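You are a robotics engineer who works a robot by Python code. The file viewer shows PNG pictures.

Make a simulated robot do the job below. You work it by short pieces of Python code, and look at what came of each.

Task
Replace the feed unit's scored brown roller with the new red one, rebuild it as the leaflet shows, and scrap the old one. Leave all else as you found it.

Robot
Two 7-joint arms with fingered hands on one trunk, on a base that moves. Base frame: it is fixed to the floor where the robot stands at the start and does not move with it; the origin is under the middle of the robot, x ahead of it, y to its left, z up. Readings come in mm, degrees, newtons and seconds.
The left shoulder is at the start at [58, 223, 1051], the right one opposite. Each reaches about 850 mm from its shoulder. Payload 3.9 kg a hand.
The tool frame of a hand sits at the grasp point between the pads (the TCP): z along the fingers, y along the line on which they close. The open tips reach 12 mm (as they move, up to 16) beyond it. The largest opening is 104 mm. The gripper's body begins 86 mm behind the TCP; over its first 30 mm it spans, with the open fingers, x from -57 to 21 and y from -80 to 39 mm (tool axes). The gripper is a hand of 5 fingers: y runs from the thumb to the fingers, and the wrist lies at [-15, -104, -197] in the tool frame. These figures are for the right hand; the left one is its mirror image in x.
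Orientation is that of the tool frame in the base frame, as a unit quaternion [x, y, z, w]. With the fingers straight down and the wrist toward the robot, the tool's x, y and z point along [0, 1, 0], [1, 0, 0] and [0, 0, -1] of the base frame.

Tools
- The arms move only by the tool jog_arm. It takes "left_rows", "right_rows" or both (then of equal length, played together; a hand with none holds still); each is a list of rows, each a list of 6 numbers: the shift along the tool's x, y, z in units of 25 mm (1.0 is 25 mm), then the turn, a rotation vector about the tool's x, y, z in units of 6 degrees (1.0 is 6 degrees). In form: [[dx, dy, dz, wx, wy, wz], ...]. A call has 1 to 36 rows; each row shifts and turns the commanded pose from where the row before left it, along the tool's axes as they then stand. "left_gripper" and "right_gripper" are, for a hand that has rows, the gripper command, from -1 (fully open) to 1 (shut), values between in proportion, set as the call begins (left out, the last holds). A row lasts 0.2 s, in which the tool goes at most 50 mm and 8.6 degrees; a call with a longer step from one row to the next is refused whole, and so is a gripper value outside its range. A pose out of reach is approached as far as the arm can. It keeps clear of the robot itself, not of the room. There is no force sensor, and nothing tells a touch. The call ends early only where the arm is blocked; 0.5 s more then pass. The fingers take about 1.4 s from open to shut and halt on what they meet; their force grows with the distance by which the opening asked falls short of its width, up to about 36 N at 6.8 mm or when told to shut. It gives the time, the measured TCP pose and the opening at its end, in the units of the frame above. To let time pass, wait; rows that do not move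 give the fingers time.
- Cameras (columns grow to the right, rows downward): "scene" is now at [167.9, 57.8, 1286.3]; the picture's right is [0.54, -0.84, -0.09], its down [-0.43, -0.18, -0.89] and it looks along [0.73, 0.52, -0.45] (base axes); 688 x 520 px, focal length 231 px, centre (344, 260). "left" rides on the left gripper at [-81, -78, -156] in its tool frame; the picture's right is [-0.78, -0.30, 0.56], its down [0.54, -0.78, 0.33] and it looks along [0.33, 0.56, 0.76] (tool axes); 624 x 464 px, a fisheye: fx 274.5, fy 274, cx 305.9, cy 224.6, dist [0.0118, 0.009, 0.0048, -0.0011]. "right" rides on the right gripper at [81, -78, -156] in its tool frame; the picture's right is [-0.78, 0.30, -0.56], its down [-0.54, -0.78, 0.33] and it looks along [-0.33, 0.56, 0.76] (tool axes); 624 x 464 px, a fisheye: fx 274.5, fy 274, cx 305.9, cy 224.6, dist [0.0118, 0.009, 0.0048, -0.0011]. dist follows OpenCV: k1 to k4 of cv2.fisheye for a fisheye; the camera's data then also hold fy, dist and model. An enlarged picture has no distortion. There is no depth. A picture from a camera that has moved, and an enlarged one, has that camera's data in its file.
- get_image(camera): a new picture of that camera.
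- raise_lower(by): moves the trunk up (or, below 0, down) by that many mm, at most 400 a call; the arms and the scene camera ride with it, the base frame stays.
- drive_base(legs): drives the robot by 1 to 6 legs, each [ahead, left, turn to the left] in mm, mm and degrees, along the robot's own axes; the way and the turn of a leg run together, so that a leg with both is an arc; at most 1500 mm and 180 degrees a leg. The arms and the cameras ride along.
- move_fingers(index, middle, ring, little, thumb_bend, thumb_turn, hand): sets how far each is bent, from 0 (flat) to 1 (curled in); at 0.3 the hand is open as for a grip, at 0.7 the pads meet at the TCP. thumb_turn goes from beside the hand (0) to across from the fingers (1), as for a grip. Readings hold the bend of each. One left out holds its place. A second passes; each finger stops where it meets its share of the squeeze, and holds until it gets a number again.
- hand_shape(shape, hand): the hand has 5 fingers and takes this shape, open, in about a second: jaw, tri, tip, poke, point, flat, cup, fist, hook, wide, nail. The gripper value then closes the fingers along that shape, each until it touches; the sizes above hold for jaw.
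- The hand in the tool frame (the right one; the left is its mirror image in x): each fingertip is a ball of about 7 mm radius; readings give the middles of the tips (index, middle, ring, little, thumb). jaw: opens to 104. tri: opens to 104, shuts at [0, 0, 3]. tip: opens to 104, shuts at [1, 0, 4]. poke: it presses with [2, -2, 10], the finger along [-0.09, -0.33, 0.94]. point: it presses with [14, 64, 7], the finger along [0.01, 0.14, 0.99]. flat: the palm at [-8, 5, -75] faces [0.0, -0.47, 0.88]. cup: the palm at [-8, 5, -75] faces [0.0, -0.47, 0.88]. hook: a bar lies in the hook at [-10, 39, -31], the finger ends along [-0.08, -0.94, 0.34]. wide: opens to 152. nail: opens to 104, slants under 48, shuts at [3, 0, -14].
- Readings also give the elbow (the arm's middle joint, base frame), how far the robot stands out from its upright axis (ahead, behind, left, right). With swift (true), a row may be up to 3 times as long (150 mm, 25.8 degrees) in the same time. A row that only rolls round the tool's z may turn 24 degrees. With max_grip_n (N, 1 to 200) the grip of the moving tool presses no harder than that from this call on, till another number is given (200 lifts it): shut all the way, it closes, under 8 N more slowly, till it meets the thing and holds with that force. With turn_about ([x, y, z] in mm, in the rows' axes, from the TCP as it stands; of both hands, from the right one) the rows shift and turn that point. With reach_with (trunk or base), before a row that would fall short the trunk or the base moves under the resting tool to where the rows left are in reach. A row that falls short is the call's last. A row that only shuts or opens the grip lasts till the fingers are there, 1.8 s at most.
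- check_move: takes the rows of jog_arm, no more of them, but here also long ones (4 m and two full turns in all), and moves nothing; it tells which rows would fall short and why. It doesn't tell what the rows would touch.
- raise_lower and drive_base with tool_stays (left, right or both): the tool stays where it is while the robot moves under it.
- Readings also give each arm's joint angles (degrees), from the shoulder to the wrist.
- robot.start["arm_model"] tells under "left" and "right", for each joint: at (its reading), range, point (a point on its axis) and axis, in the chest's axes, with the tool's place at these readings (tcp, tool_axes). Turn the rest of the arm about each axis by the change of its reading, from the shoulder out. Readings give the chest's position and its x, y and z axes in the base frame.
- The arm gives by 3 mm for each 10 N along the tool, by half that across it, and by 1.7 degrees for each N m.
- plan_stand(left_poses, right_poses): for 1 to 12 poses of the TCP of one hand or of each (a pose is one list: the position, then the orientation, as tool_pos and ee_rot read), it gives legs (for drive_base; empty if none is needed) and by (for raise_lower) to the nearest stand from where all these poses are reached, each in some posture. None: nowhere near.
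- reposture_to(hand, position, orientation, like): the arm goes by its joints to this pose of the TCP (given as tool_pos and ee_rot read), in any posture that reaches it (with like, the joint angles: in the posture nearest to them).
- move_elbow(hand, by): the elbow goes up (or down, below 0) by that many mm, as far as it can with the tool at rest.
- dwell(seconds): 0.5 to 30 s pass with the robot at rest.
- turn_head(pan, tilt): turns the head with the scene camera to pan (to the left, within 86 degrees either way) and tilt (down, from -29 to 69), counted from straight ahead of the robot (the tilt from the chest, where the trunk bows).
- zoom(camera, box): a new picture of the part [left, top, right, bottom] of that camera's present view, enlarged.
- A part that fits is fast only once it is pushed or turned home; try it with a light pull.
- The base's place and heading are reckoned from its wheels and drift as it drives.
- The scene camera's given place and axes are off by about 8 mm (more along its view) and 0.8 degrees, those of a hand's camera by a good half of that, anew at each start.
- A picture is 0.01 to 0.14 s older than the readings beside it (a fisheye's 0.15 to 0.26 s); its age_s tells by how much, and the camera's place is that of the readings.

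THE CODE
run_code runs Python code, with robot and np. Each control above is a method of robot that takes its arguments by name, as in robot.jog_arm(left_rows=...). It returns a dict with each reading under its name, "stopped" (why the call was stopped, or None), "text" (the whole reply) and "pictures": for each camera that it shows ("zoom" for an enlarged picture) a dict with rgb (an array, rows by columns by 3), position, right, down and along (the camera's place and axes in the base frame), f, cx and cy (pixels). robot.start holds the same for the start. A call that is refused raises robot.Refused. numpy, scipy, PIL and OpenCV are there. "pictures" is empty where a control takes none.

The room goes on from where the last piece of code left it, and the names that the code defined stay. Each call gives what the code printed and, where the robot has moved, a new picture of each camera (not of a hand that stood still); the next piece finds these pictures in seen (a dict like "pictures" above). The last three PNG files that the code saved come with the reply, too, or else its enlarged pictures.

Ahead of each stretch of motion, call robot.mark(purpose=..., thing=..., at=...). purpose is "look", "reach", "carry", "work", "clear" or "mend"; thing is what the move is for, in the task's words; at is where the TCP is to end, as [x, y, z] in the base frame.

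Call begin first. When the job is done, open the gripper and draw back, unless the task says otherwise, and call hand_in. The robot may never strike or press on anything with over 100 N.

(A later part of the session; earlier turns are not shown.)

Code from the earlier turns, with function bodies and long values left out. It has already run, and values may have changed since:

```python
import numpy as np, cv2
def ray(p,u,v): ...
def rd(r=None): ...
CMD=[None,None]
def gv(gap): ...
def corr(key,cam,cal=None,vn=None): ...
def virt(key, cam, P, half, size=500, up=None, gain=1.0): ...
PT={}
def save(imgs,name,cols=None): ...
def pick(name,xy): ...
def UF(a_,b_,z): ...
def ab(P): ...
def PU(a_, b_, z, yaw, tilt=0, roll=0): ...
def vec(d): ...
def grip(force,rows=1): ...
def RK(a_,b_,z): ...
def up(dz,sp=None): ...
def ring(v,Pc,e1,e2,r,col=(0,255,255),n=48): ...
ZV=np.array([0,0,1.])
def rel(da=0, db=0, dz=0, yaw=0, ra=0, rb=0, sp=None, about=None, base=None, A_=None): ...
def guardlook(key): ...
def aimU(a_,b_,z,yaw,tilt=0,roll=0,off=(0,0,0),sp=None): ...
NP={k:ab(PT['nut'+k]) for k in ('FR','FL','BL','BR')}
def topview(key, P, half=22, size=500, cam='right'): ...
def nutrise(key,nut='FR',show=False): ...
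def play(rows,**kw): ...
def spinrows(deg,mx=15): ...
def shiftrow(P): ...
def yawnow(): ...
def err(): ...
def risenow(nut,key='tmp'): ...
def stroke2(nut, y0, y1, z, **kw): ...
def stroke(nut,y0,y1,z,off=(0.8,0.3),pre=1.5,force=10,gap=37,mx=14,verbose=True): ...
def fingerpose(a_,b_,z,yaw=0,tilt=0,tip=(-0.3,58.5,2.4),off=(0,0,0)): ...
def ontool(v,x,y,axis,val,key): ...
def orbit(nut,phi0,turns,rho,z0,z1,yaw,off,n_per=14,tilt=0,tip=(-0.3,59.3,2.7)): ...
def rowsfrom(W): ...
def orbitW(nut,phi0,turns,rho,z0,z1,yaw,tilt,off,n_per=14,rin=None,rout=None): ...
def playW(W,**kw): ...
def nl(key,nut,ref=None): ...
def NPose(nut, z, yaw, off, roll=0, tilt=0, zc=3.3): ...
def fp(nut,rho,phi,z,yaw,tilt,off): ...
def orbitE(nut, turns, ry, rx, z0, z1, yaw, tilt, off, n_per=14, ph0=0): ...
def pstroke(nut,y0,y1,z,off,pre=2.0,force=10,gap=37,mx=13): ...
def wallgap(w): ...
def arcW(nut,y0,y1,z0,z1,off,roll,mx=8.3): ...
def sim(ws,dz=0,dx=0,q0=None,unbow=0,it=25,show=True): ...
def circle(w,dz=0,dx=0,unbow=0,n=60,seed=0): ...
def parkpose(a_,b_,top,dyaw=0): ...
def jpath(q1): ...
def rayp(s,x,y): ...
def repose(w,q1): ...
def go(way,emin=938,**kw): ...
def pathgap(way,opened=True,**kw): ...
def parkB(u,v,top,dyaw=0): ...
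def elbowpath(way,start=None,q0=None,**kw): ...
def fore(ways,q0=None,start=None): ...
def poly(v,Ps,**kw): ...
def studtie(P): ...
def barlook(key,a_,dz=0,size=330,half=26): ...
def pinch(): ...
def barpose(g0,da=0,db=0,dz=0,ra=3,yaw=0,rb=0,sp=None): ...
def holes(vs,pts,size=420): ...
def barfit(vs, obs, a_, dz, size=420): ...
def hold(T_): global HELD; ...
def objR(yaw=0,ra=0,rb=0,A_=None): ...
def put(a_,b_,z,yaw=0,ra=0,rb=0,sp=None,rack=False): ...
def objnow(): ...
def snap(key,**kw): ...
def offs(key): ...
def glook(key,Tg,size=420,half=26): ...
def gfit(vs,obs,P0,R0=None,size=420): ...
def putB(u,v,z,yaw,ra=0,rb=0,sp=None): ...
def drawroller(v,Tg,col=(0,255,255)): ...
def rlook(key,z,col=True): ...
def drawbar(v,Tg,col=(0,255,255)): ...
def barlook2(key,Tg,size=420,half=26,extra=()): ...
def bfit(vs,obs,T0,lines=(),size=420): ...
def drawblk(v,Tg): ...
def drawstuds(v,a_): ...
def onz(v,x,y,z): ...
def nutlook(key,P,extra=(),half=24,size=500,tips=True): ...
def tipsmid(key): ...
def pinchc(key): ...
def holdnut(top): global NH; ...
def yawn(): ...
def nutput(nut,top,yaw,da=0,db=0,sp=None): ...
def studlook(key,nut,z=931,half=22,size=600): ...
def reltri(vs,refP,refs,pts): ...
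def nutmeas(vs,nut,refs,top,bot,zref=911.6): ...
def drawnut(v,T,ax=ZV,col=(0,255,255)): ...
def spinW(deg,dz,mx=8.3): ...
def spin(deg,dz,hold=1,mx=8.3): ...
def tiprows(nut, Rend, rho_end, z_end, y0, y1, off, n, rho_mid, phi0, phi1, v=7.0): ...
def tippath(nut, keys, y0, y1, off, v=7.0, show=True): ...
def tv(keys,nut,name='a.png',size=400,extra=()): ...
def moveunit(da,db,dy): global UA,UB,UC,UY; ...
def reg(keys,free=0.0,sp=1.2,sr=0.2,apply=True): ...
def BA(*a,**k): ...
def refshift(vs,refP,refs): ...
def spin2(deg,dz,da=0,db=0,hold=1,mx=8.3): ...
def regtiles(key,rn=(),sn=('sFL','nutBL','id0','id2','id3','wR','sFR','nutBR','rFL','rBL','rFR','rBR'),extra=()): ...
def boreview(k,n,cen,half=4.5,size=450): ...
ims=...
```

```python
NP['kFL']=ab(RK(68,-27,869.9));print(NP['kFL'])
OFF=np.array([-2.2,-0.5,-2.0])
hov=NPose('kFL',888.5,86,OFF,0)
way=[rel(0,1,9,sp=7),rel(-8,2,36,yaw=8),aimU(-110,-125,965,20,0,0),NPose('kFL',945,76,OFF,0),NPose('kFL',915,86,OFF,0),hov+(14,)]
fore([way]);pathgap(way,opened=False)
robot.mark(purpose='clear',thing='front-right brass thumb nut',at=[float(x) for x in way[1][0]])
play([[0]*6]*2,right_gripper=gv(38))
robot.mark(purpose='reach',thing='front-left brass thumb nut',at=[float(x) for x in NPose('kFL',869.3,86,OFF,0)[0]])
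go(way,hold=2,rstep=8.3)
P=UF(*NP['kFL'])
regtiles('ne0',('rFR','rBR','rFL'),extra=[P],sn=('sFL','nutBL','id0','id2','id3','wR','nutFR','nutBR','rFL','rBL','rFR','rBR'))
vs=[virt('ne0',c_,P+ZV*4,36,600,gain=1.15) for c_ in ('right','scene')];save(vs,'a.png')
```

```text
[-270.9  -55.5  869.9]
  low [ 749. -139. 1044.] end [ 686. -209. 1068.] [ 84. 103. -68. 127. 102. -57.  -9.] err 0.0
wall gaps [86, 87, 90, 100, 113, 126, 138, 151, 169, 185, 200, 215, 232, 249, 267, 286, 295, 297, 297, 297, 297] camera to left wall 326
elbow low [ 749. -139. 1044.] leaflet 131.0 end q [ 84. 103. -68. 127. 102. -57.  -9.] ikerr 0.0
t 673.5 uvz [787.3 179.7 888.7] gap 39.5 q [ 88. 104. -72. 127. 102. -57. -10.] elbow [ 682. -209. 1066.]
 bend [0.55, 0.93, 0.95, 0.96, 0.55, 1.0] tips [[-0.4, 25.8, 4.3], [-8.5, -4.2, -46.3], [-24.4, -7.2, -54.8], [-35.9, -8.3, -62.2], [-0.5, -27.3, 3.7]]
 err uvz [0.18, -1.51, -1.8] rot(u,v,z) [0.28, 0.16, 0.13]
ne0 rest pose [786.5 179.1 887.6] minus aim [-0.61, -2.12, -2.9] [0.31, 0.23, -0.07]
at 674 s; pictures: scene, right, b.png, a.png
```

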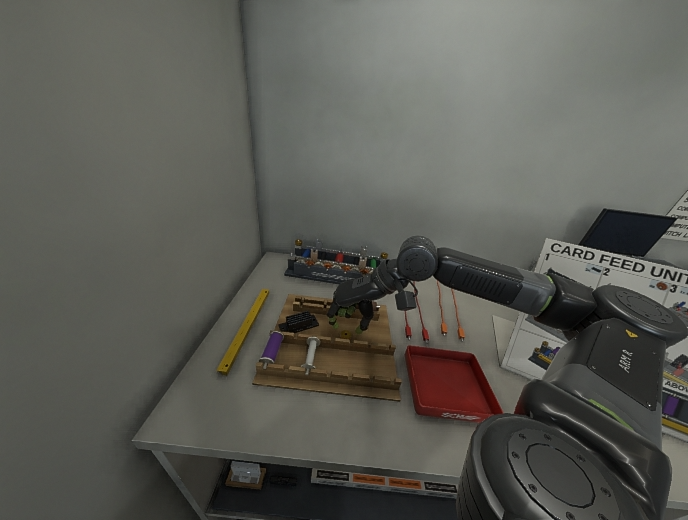

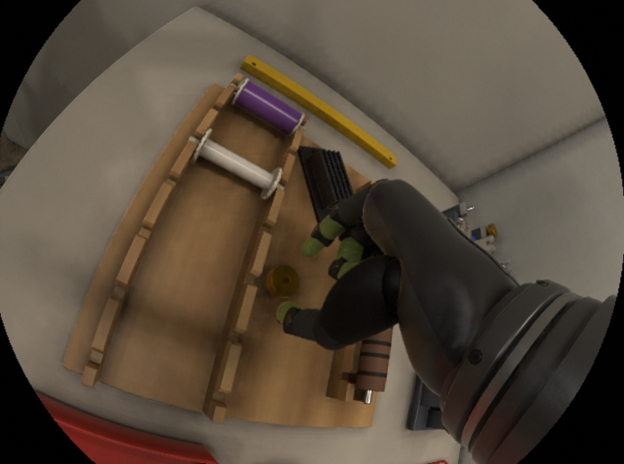

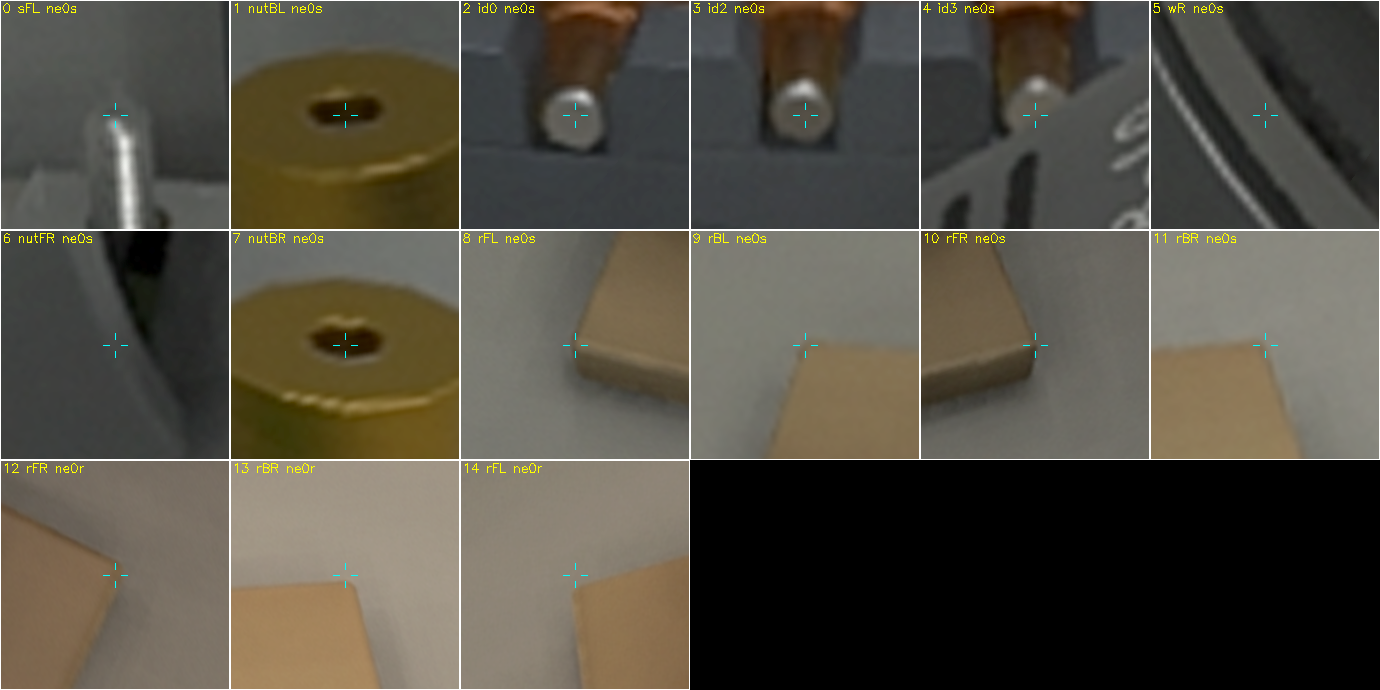

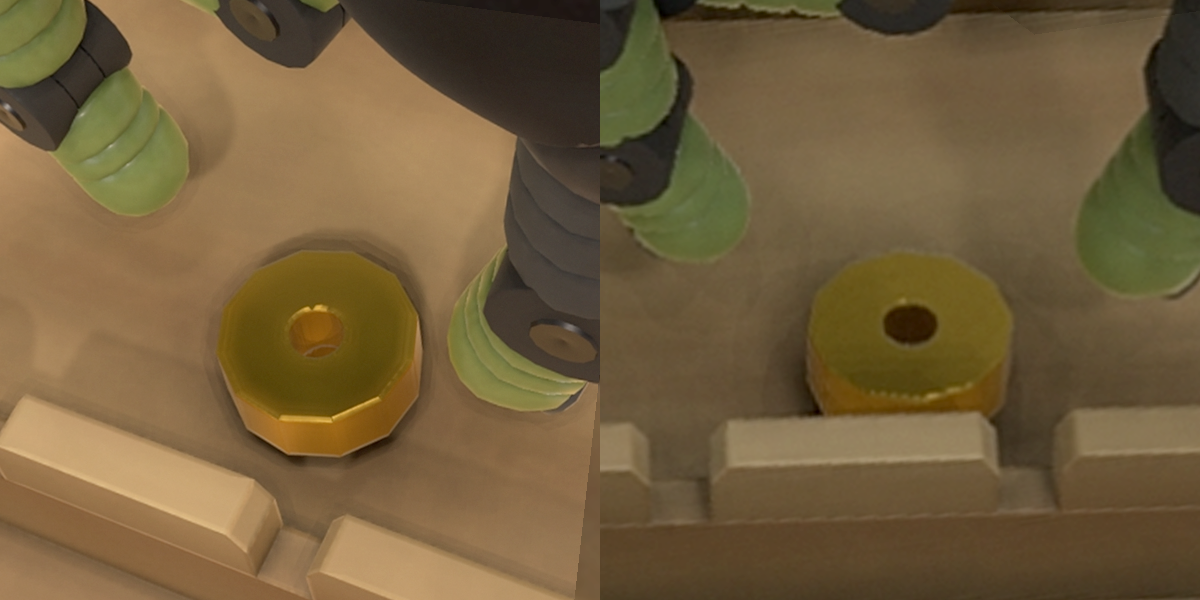

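```python
pick('b.png',[(115,110),(345,111),(574,121),(803,114),(346,341),(576,342),(805,343),(1036,342),(1265,342),(123,568),(355,582),(574,589)])
reg('ne0',free=0.5);d,_=offs('ne0')
n1,n2=onz(vs[0],317,333,869.9),onz(vs[1],311,324,869.9);print(n1,n2,tipsmid('ne0'),pinchc('ne0'))
nt=(n1+n2)/2;dl=nt+[0,0,-3.8]-pinchc('ne0');print(dl)
assert abs(dl[0])<5 and abs(dl[1])<5 and -25<dl[2]<-12
go([rel(dl[0],dl[1],dl[2]*0.4,sp=7),rel(dl[0],dl[1],dl[2],sp=7)],quiet=True)
grip(10);print(err())
holdnut(nt)
robot.mark(purpose='carry',thing='front-left brass thumb nut',at=[float(x) for x in nutput('FL',929,84)[0]])
go([up(14,7),up(45),nutput('FL',950,85,-185,-150),nutput('FL',962,84,-60,-15),nutput('FL',957,84,-4,0,sp=16),nutput('FL',943,84,0,0,sp=6)],hold=2)
vs=studlook('ne1','FL',927)
```

```text
cost 2.9 unit [-0.19, 0.03, -0.02] worst [('id0', 'ne0', 's', 0.68), ('sFL', 'ne0', 's', 0.26), ('nutBR', 'ne0', 's', 0.18)] {('ne0', 'right'): [0.05, 0.94, 0.56, 0.09, -0.01, -0.01], ('ne0', 'scene'): [-0.07, -0.01, -0.1, 0.0, 0.01, -0.01]}
unit now vs first 4.15 0.41 -1.33
ne0 true [-268.6  -56.4  888.2] true-aim [-0.12, -1.29, -2.34] rot [0.38, 0.22, -0.07]
[-271.3  -57.   869.9] [-271.2  -57.   869.9] [-268.2  -57.2  884.2] [-268.9  -56.4  884.9]
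[ -2.4  -0.6 -18.8]
t 676.3 uvz [782.5 180.9 870.8] gap 19.0 q [ 86. 104. -74. 128. 100. -53. -10.] elbow [ 682. -208. 1069.]
 bend [0.63, 0.97, 0.98, 0.99, 0.63, 1.0] tips [[0.0, 15.7, 3.8], [-7.9, -3.3, -53.6], [-24.6, -7.1, -60.2], [-36.4, -7.7, -66.4], [0.1, -17.6, 3.4]]
[-2.2  0.  -0.9]
elbow low [ 783.  -70. 1043.] leaflet 131.0 end q [100.  46. -64.  42.  92. -78. -37.] ikerr 0.0
t 681.2 uvz [1030.4  364.5  943.3] gap 19.0 q [100.  48. -65.  44.  94. -77. -36.] elbow [ 800.   75. 1058.]
 bend [0.63, 1.0, 1.0, 1.0, 0.63, 1.0] tips [[0.0, 15.7, 3.8], [-8.0, -2.0, -58.7], [-24.4, -4.9, -65.7], [-37.2, -5.5, -71.4], [0.1, -17.6, 3.4]]
 err uvz [-1.56, -0.55, -1.54] rot(u,v,z) [0.5, 0.09, 0.3]
ne1 rest pose [1029.2  364.1  943. ] minus aim [-2.71, -0.97, -1.88] [0.41, 0.12, 0.07]
at 681 s; pictures: scene, right, a.png
```

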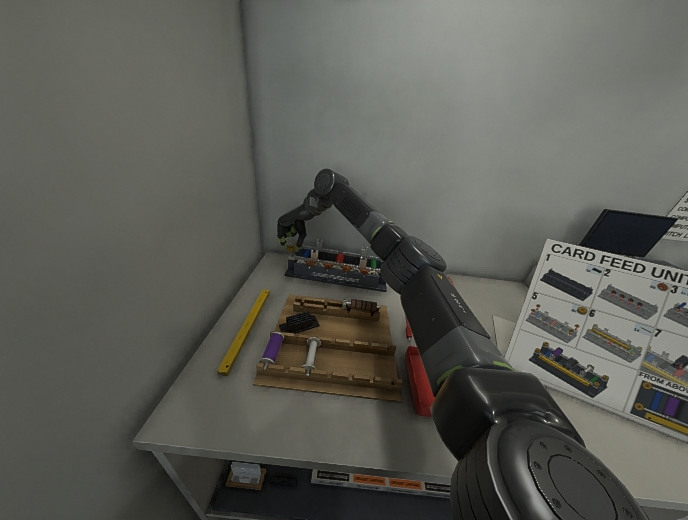

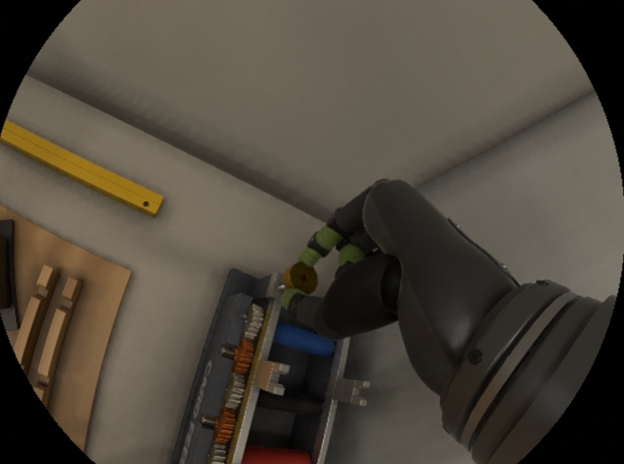

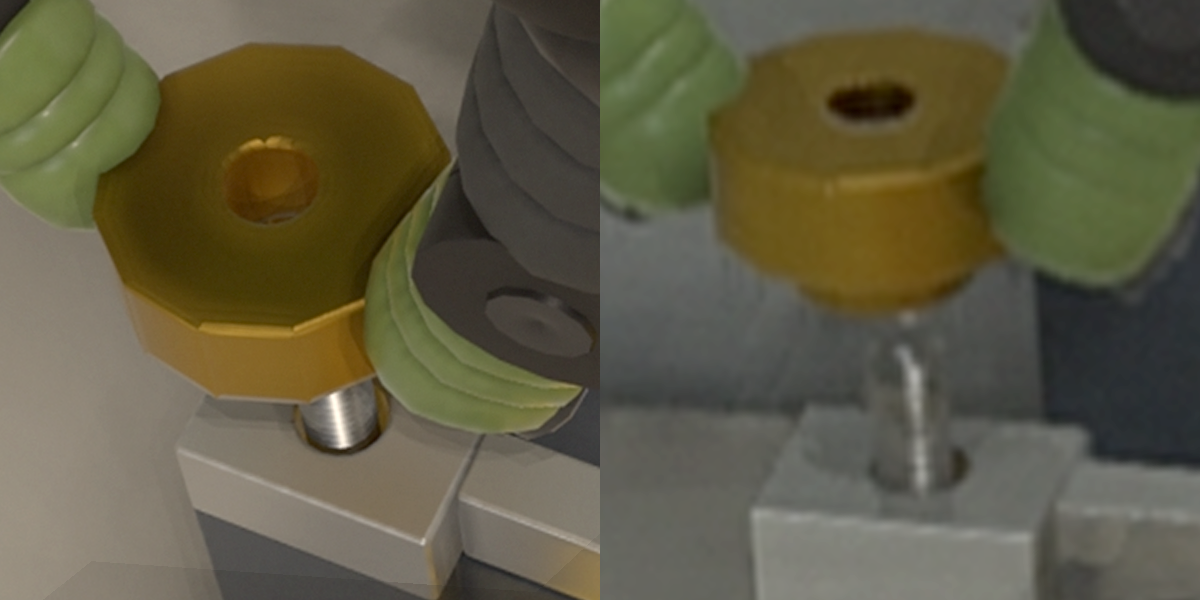

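```python
refs=[(341,419),(313,471)]
t,b_=nutmeas(vs,'FL',refs,[(272,183),(271,101)],[(306,305),(284,279)])
v2=refshift(vs,UF(*NP['FL'][:2],911.6),refs)
for v in v2:
    drawnut(v,UF(*t))
    for z in (911.6,922):ring(v,UF(*NP['FL'][:2],z),UA,UB,3,(255,0,0))
save(v2,'a.png')
```

```text
top [ -1.    1.  943.7] 0.55 bottom [ -1.2   0.6 928.9] 0.46
at 681 s; pictures: a.png
```

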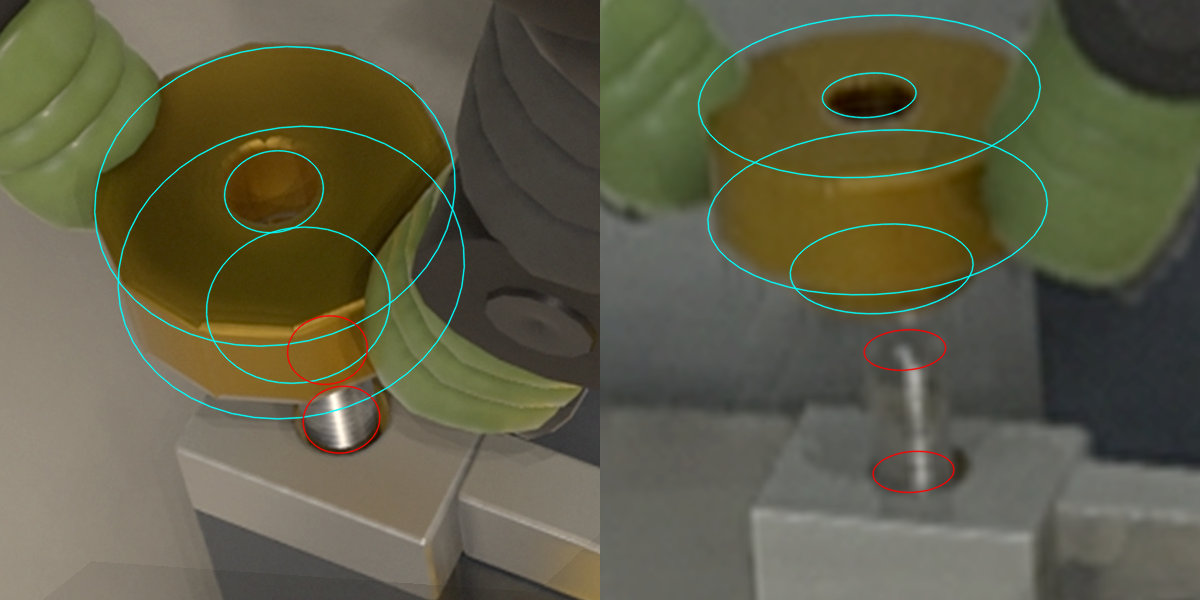

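```python
for v in vs:print(vec(v['along']).round(3).tolist())
for pt in ([(272,185),(271,100)],[(274,189),(271,98)]):
    print(reltri(vs,UF(*NP['FL'][:2],911.6),refs,pt))
for z in (942.5,943,943.5,944,944.5):
    r_=[]
    for v,p in zip(v2,[(273,187),(271,100)]):
        o,d_=ray(v,*p);r_.append((ab(o+d_*(z-o[2])/d_[2])-[NP['FL'][0],NP['FL'][1],0]).round(2).tolist())
    print(r_)
print(pinchc('ne1')-[NP['FL'][0],NP['FL'][1],0],tipsmid('ne1')-[NP['FL'][0],NP['FL'][1],0])
```

```text
[0.44, 0.325, -0.837]
[0.83, 0.268, -0.489]
(array([-39.1, 145.3, 944. ]), 0.53)
(array([-39.6, 145.1, 944.4]), 0.47)
[[-0.04, 1.72, 942.5], [0.45, 1.35, 942.5]]
[[-0.33, 1.51, 943.0], [-0.44, 1.07, 943.0]]
[[-0.61, 1.3, 943.5], [-1.34, 0.78, 943.5]]
[[-0.9, 1.08, 944.0], [-2.23, 0.49, 944.0]]
[[-1.18, 0.87, 944.5], [-3.12, 0.2, 944.5]]
[ -2.5   0.1 939.7] [ -2.3  -0.9 939.3]
at 681 s; pictures: none, as the robot has not moved
```

```python
holdnut(np.array([NP['FL'][0]-0.4,NP['FL'][1]+1.2,943.6]))
go([nutput('FL',938.8,84,0.1,-0.1,sp=1.5),nutput('FL',928.8,84,0,0,sp=3)],step=3,hold=2);print(err())
vs=studlook('ne2','FL',921)
```

```text
elbow low [ 802.   72. 1052.] leaflet 999.0 end q [ 99.  47. -65.  44.  94. -76. -37.] ikerr 0.0
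t 683.1 uvz [1032.1  364.3  929.7] gap 19.0 q [ 98.  48. -65.  45.  94. -75. -36.] elbow [ 807.   70. 1049.]
 bend [0.63, 1.0, 1.0, 1.0, 0.63, 1.0] tips [[0.0, 15.7, 3.8], [-8.0, -2.0, -58.7], [-24.4, -4.9, -65.7], [-37.2, -5.5, -71.4], [0.1, -17.6, 3.4]]
 err uvz [-0.11, 0.49, -0.34] rot(u,v,z) [0.5, 0.09, 0.3]
[-0.1  0.5 -0.3]
ne2 rest pose [1030.5  364.   929. ] minus aim [-1.72, 0.23, -1.01] [0.49, 0.13, 0.05]
at 683 s; pictures: scene, right, a.png
```

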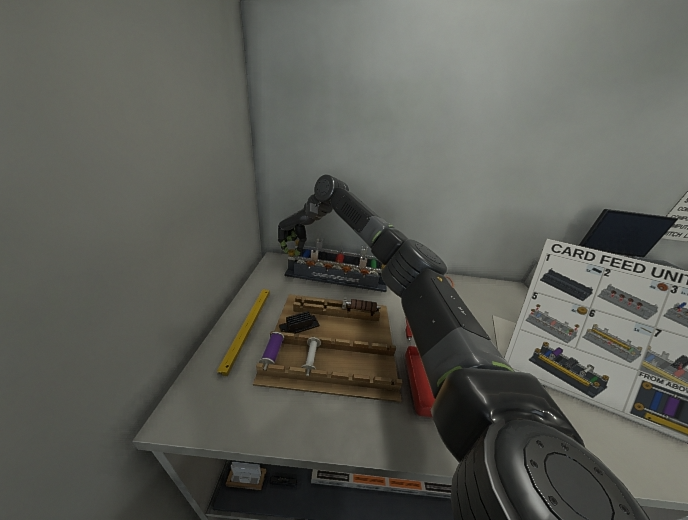

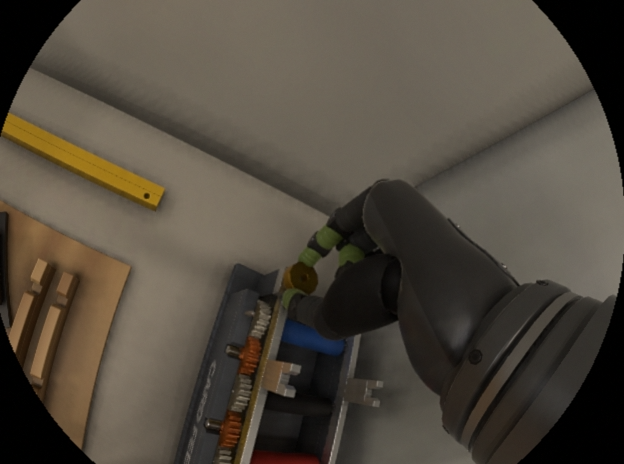

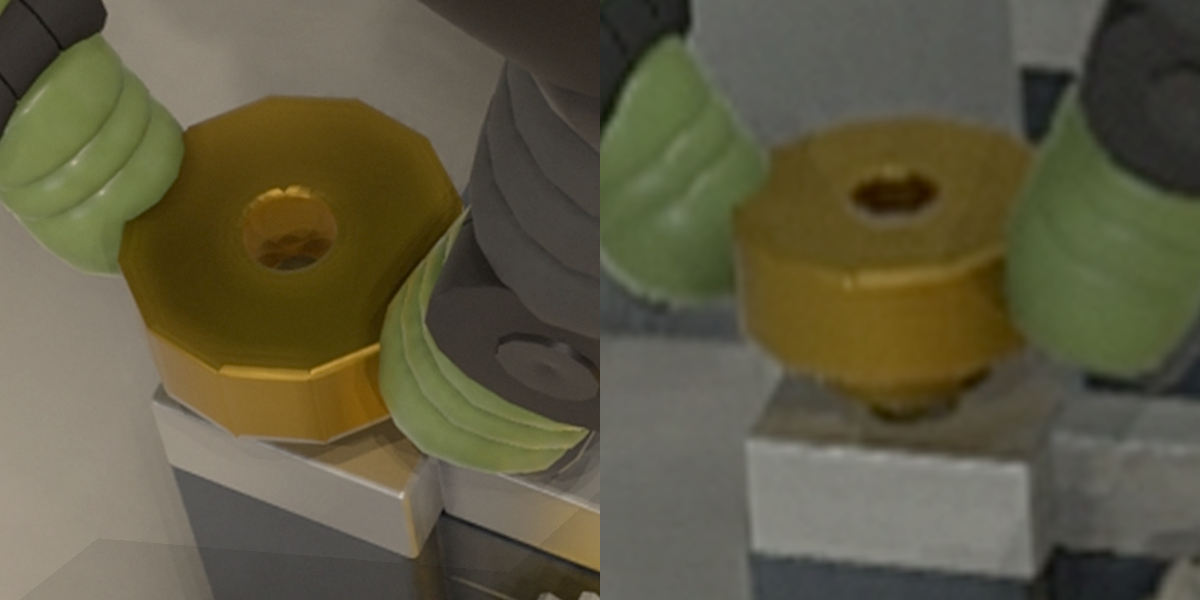

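```python
robot.mark(purpose='work',thing='front-left brass thumb nut',at=[float(x) for x in CMD[0]])
spin2(-62,-1.6,0,0)
snap('ne3',rbox=None,sbox=None,rP=[UF(*NP['FL'][:2],919)],sP=[UF(*NP['FL'][:2],915)])
OF2=np.array([-1.3,-0.3,-1.9]);YO=22
W=tiprows('FL',PU(0,0,0,YO,6)[1],16,925.0,15,54,OF2,7,22,yawn(),YO)
playW(W+[fp('FL',14,YO,925.0,YO,6,OF2)],right_gripper=gv(97));rd()
W=orbitE('FL',-4,13.9,11.6,925.0,923.2,YO,6,OF2)
playW(W+[W[-1]]);rd();print(err())
regtiles('ne4',('nutFL','id0','wL','rBL'),extra=[UF(*NP['FL'][:2],919)],sn=('nutBR','id0','id3','wR','rFL','rBR'))
ims=[boreview('m0','FL',(-0.6,0.5),half=6),boreview('ne3','FL',(1.5,0),half=6),boreview('ne4','FL',(0,0),half=6)];save(ims,'a.png',3)
```

```text
wall 48.3
t 685.4 uvz [1031.6  363.3  928. ] gap 19.9 q [102.  52. -78.  70.  59. -78.  49.] elbow [ 803.   51. 1059.]
 bend [0.62, 1.0, 1.0, 1.0, 0.63, 1.0] tips [[-0.7, 17.4, 3.4], [-8.0, -2.0, -58.7], [-24.4, -4.9, -65.7], [-37.2, -5.5, -71.4], [1.2, -16.3, 3.1]]
[-1.2  0.3 -0.4] rot [0.7 0.  0.3]
ne3 rest pose [1032.   365.1  928.9] minus aim [-0.73, 2.21, 0.44] [0.65, -0.21, 0.22]
wall [66, 68, 71, 74, 78, 82, 85] thumb [[-70.0, 131.0, 929.0], [-96.0, 121.0, 934.0], [-118.0, 112.0, 939.0]]
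t 687.5 uvz [995.3 350.9 934.7] gap 94.8 q [103.  53. -77.  74.  63. -86.  50.] elbow [ 805.   42. 1062.]
 bend [0.31, 0.93, 0.95, 0.96, 0.32, 0.98] tips [[0.7, 56.5, 2.5], [-9.1, -4.2, -46.4], [-24.8, -6.9, -54.8], [-36.3, -9.0, -61.4], [-0.7, -54.9, 2.9]]
t 700.0 uvz [995.5 352.  932.6] gap 93.3 q [102.  53. -76.  74.  63. -85.  50.] elbow [ 804.   42. 1063.]
 bend [0.31, 0.93, 0.95, 0.96, 0.33, 0.97] tips [[-0.4, 57.0, 1.7], [-9.1, -4.2, -46.4], [-24.8, -6.9, -54.8], [-36.3, -9.0, -61.4], [-0.7, -54.9, 2.9]]
[ 0.2  0.3 -2.1]
ne4 rest pose [995.7 351.1 934.2] minus aim [0.41, -0.57, -0.57] [0.34, -0.01, -0.02]
m0 [-0.784, 0.23] 0.817
ne3 [-0.635, 0.292] 0.699
ne4 [-0.689, 0.22] 0.723
at 700 s; pictures: scene, right, b.png, a.png
```

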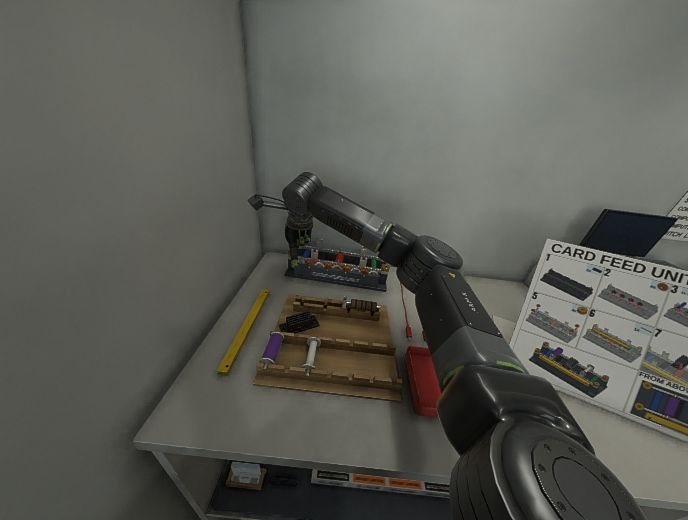

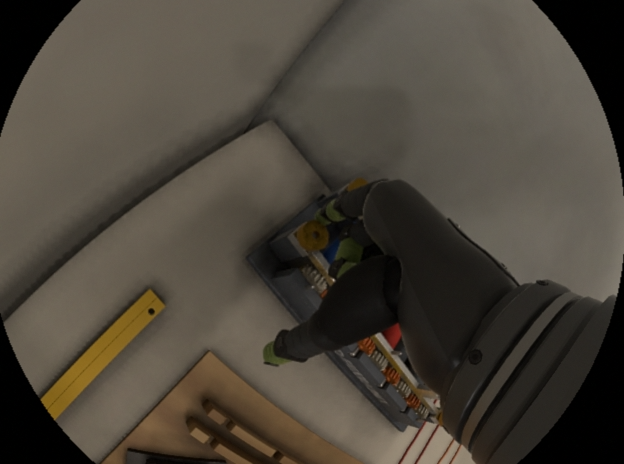

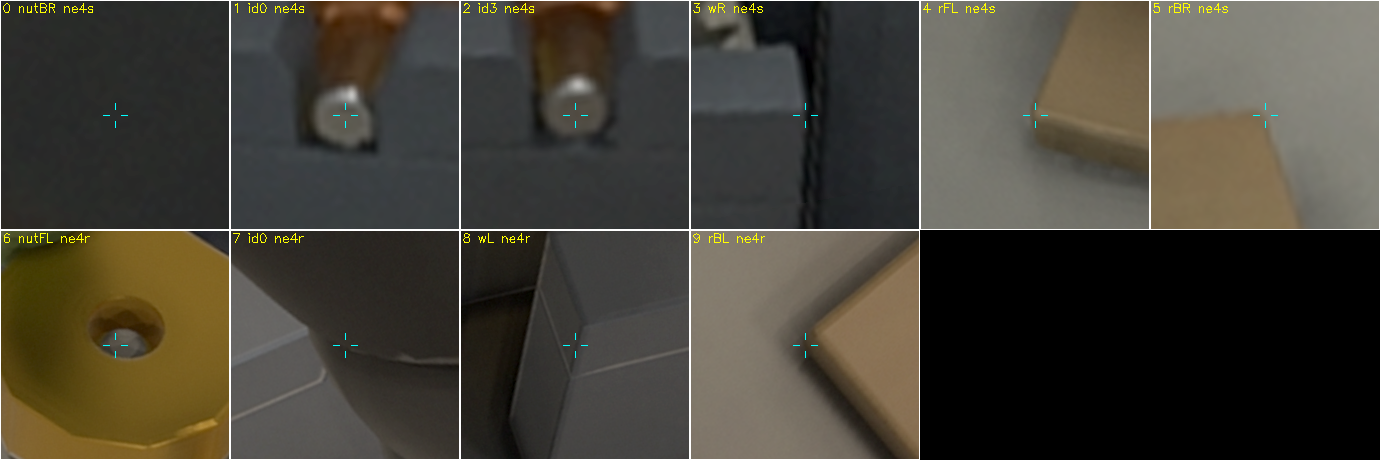

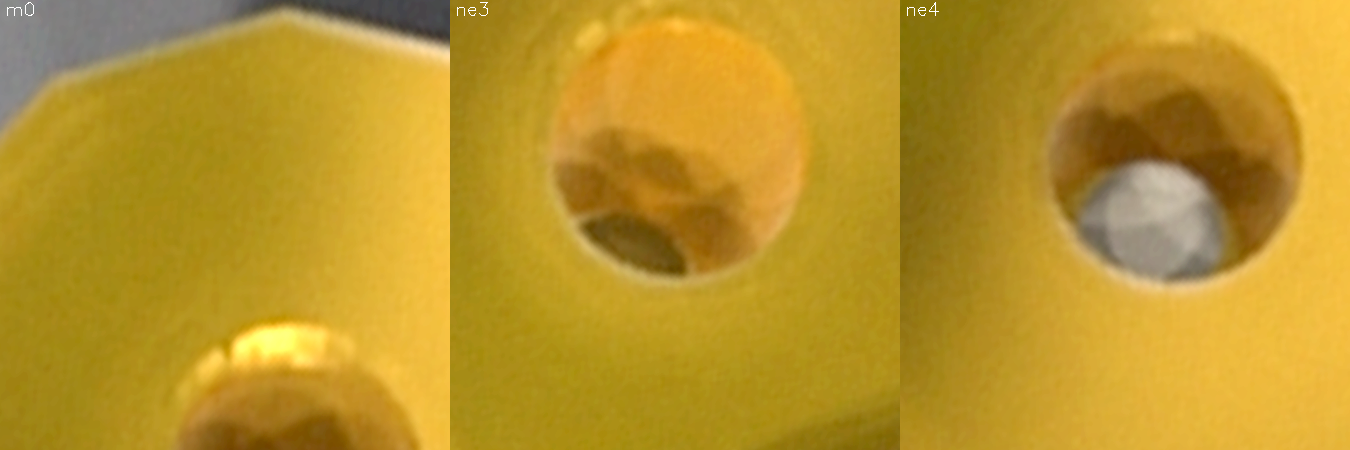

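```python
pick('b.png',[(342,119),(574,109),(804,111),(1036,112),(1262,112),(127,326),(584,325),(812,332)]);reg('ne4');offs('ne4')
OF3=np.array([-1.0,0.0,-1.9])
playW(orbitE('FL',-1,13.9,11.6,923.2,923.0,YO,6,OF2,n_per=13)+[fp('FL',20,YO,923.0,YO,6,OF3),fp('FL',27,YO+3,923.0,YO+2,5,OF3)])
OFF=np.array([-1.4,-0.6,-2.0])
W=tiprows('FL',PU(0,0,0,56,0,0)[1],26,922.0,54,26,OFF,6,27.5,YO+3,56)
W[-1]=NPose('FL',925.6,56,OFF,0)
R_=np.array(rowsfrom(W));print(np.linalg.norm(R_[:,:3],axis=1).max()*25,np.linalg.norm(R_[:,3:],axis=1).max()*6)
playW(W+[W[-1]]*2,right_gripper=gv(38));rd();print(err())
regtiles('ne5',('nutFL','id0','wL','rBL'),sn=('nutBL','id0','id2','id3','wR','rFL','rBR','rBL'))
save([virt('ne5','scene',UF(*NP['FL'][:2],919),30,450,gain=1.3),boreview('ne5','FL',(0,0),half=6)],'a.png',2)
```

```text
cost 3.8 unit [0.0, -0.0, 0.0] worst [('id0', 'ne4', 's', 0.53), ('id3', 'ne4', 's', 0.28), ('wL', 'ne4', 'r', 0.18)] {('ne4', 'right'): [-0.92, 0.66, -1.76, -0.03, -0.04, 0.09], ('ne4', 'scene'): [-0.19, -0.17, 0.02, 0.02, 0.01, -0.02]}
ne4 true [-73.2 130.1 932.4] true-aim [-0.21, 0.38, -2.33] rot [0.3, -0.02, 0.07]
wall [72, 64, 55, 48, 48, 49] thumb [[-80.0, 116.0, 932.0], [-53.0, 127.0, 928.0], [-51.0, 123.0, 925.0]]
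7.607724747729569 6.595555576551517
t 705.5 uvz [1029.9  363.6  926.8] gap 38.0 q [ 98.  54. -70.  63.  78. -68.   5.] elbow [ 804.   38. 1049.]
 bend [0.56, 0.93, 0.95, 0.96, 0.55, 1.0] tips [[0.2, 24.9, 3.3], [-8.7, -3.0, -47.0], [-24.8, -6.9, -54.8], [-36.3, -9.0, -61.4], [-0.4, -26.9, 2.6]]
[-2.9 -1.  -0.8]
ne5 rest pose [1032.4  365.   927.4] minus aim [-0.44, 0.64, -0.21] [0.41, 0.15, -0.02]
ne5 [-0.683, -0.103] 0.691
at 706 s; pictures: scene, right, b.png, a.png
```

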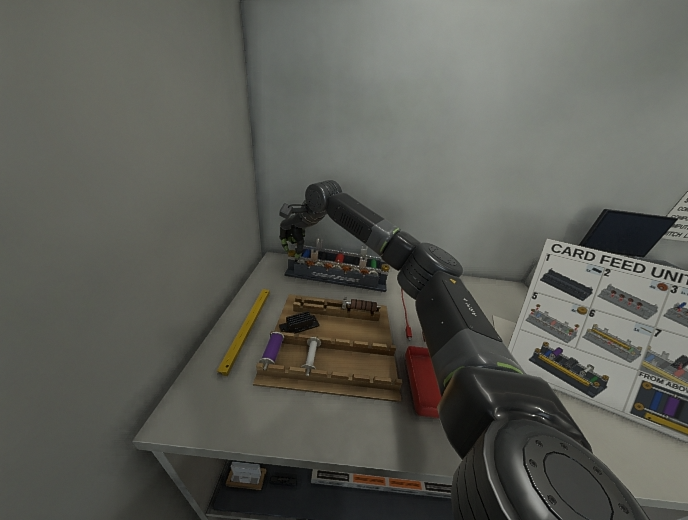

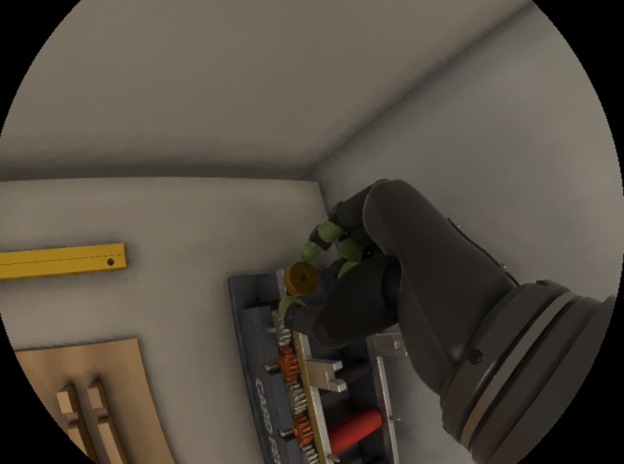

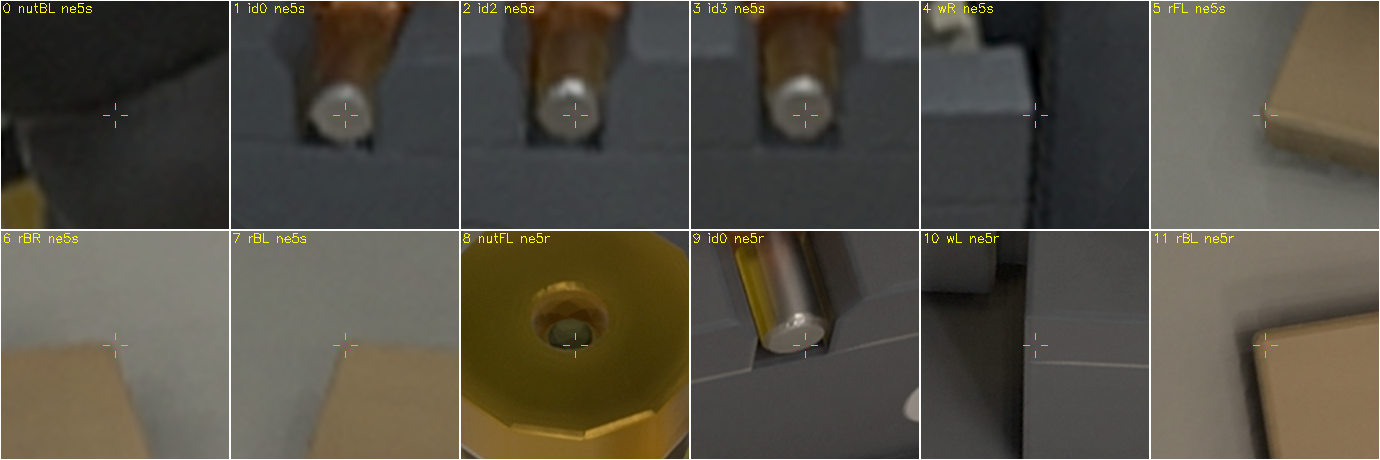

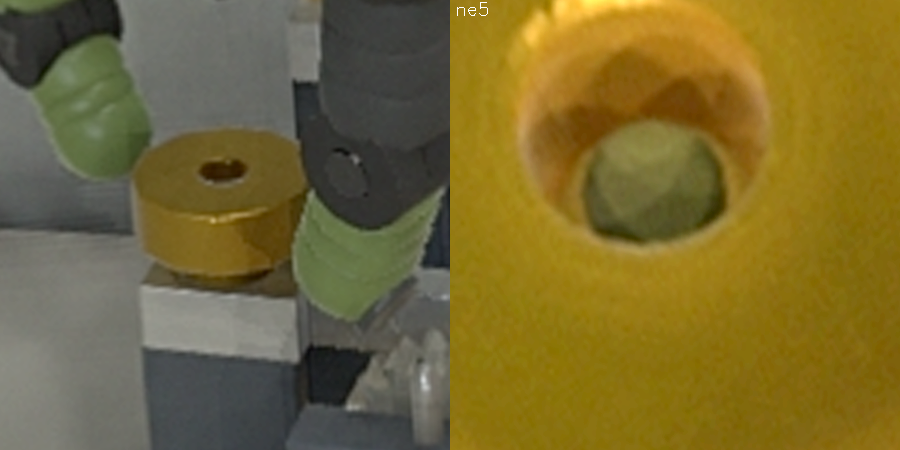

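```python
pick('b.png',[(342,115),(572,110),(803,108),(1033,111),(1265,112),(114,342),(345,343),(569,318),(794,336),(1026,316),(1255,332)]);reg('ne5',free=1.0);offs('ne5')
dl=np.r_[NP['FL'][:2],922.4]-pinchc('ne5');print(dl)
assert np.abs(dl).max()<3.5
robot.mark(purpose='work',thing='front-left brass thumb nut',at=[float(x) for x in rel(*dl)[0]])
playW([rel(*dl)],right_gripper=gv(30));grip(18);print(err())
spin2(-21,0,0,0,mx=6.5)
snap('ne6',rbox=None,sbox=None,rP=[PT['nutFL']],sP=[PT['nutFL']])
tv(['ne5','ne6'],'FL',size=600);print(yawn())
```

```text
cost 11.4 unit [0.09, 0.12, -0.15] worst [('id0', 'ne5', 'r', 0.84), ('id0', 'ne5', 's', 0.46), ('wL', 'ne5', 'r', 0.42)] {('ne5', 'right'): [-1.09, -0.83, -1.38, -0.04, -0.03, 0.19], ('ne5', 'scene'): [0.05, -0.1, -0.17, 0.02, 0.02, -0.0]}
unit now vs first 4.24 0.53 -1.47
ne5 true [-38.7 145.  926. ] true-aim [-1.78, 0.15, -1.59] rot [0.35, 0.16, 0.17]
[ 1.1 -0.7 -0.3]
t 707.2 uvz [1032.1  364.1  926.8] gap 23.2 q [ 98.  54. -70.  63.  78. -68.   5.] elbow [ 804.   38. 1049.]
 bend [0.62, 0.97, 0.99, 1.0, 0.61, 1.0] tips [[0.7, 18.4, 3.7], [-8.5, -3.0, -54.0], [-25.4, -6.9, -61.3], [-36.3, -8.2, -66.6], [-0.4, -16.6, 2.3]]
[-1.8  0.4 -0.5]
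wall 48.8
t 708.9 uvz [1032.3  363.8  926.7] gap 21.3 q [100.  53. -75.  69.  65. -72.  33.] elbow [ 805.   40. 1053.]
 bend [0.63, 1.0, 1.0, 1.0, 0.62, 1.0] tips [[1.7, 15.4, 4.0], [-7.5, -2.5, -59.3], [-24.7, -3.5, -64.8], [-36.4, -5.9, -70.5], [-2.5, -16.1, 2.7]]
[-1.3  0.  -0.6] rot [0.4 0.1 0.5]
ne6 rest pose [1033.1  365.   927.2] minus aim [-0.48, 1.33, -0.05] [0.35, 0.1, 0.19]
35.14540623175329
at 709 s; pictures: scene, right, a.png
```

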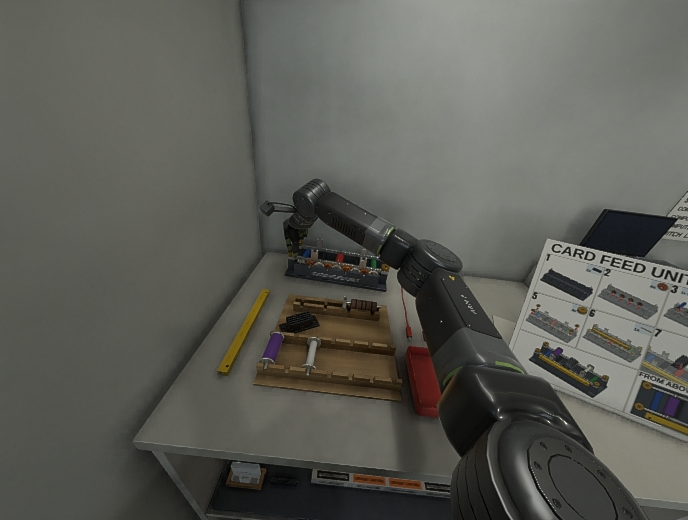

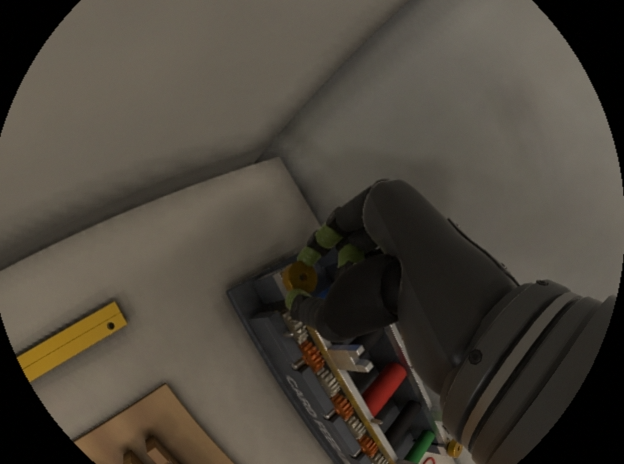

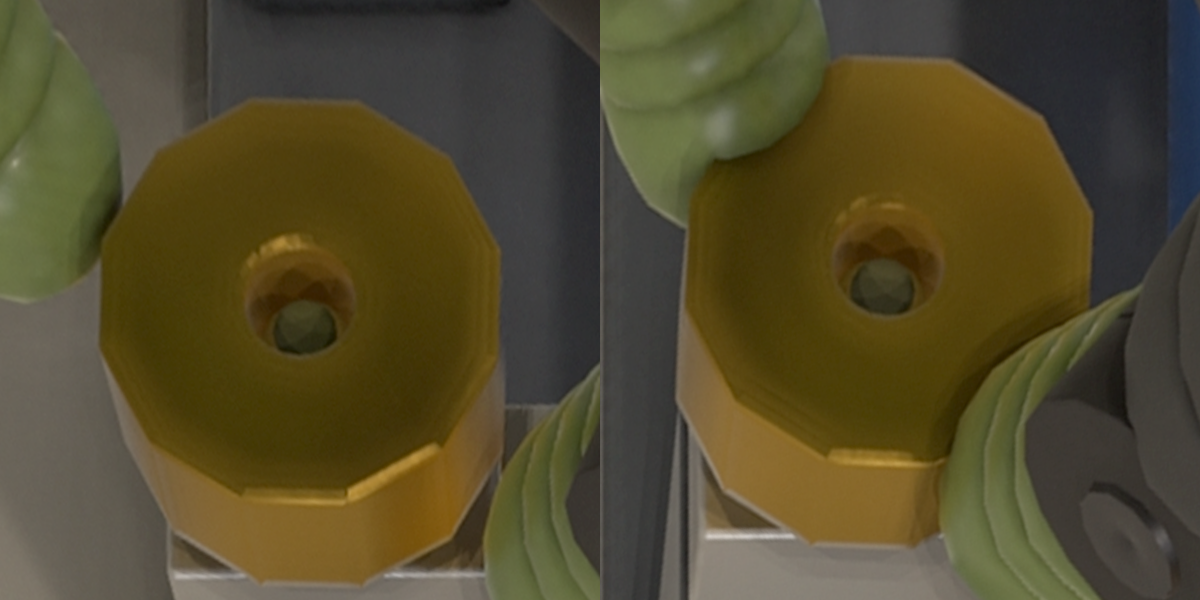

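```python
ims=[boreview('ne6','FL',(2.4,0.7)),boreview('ne5','FL',(0.1,0)),boreview('m0','FL',(-7.9,-2.5)),boreview('nd15','FR',(1.2,-0.8)),boreview('nd13','FR',(0.55,-1.1)),boreview('nd14','FR',(2.2,-1.7))]
save(ims,'a.png',3)
```

```text
ne6 [-0.69, 0.143] 0.704
ne5 [-0.701, -0.112] 0.709
m0 [-0.746, 0.244] 0.785
nd15 [-0.478, 0.513] 0.701
nd13 [-0.223, 0.645] 0.682
nd14 [-0.622, 0.3] 0.69
at 709 s; pictures: a.png
```

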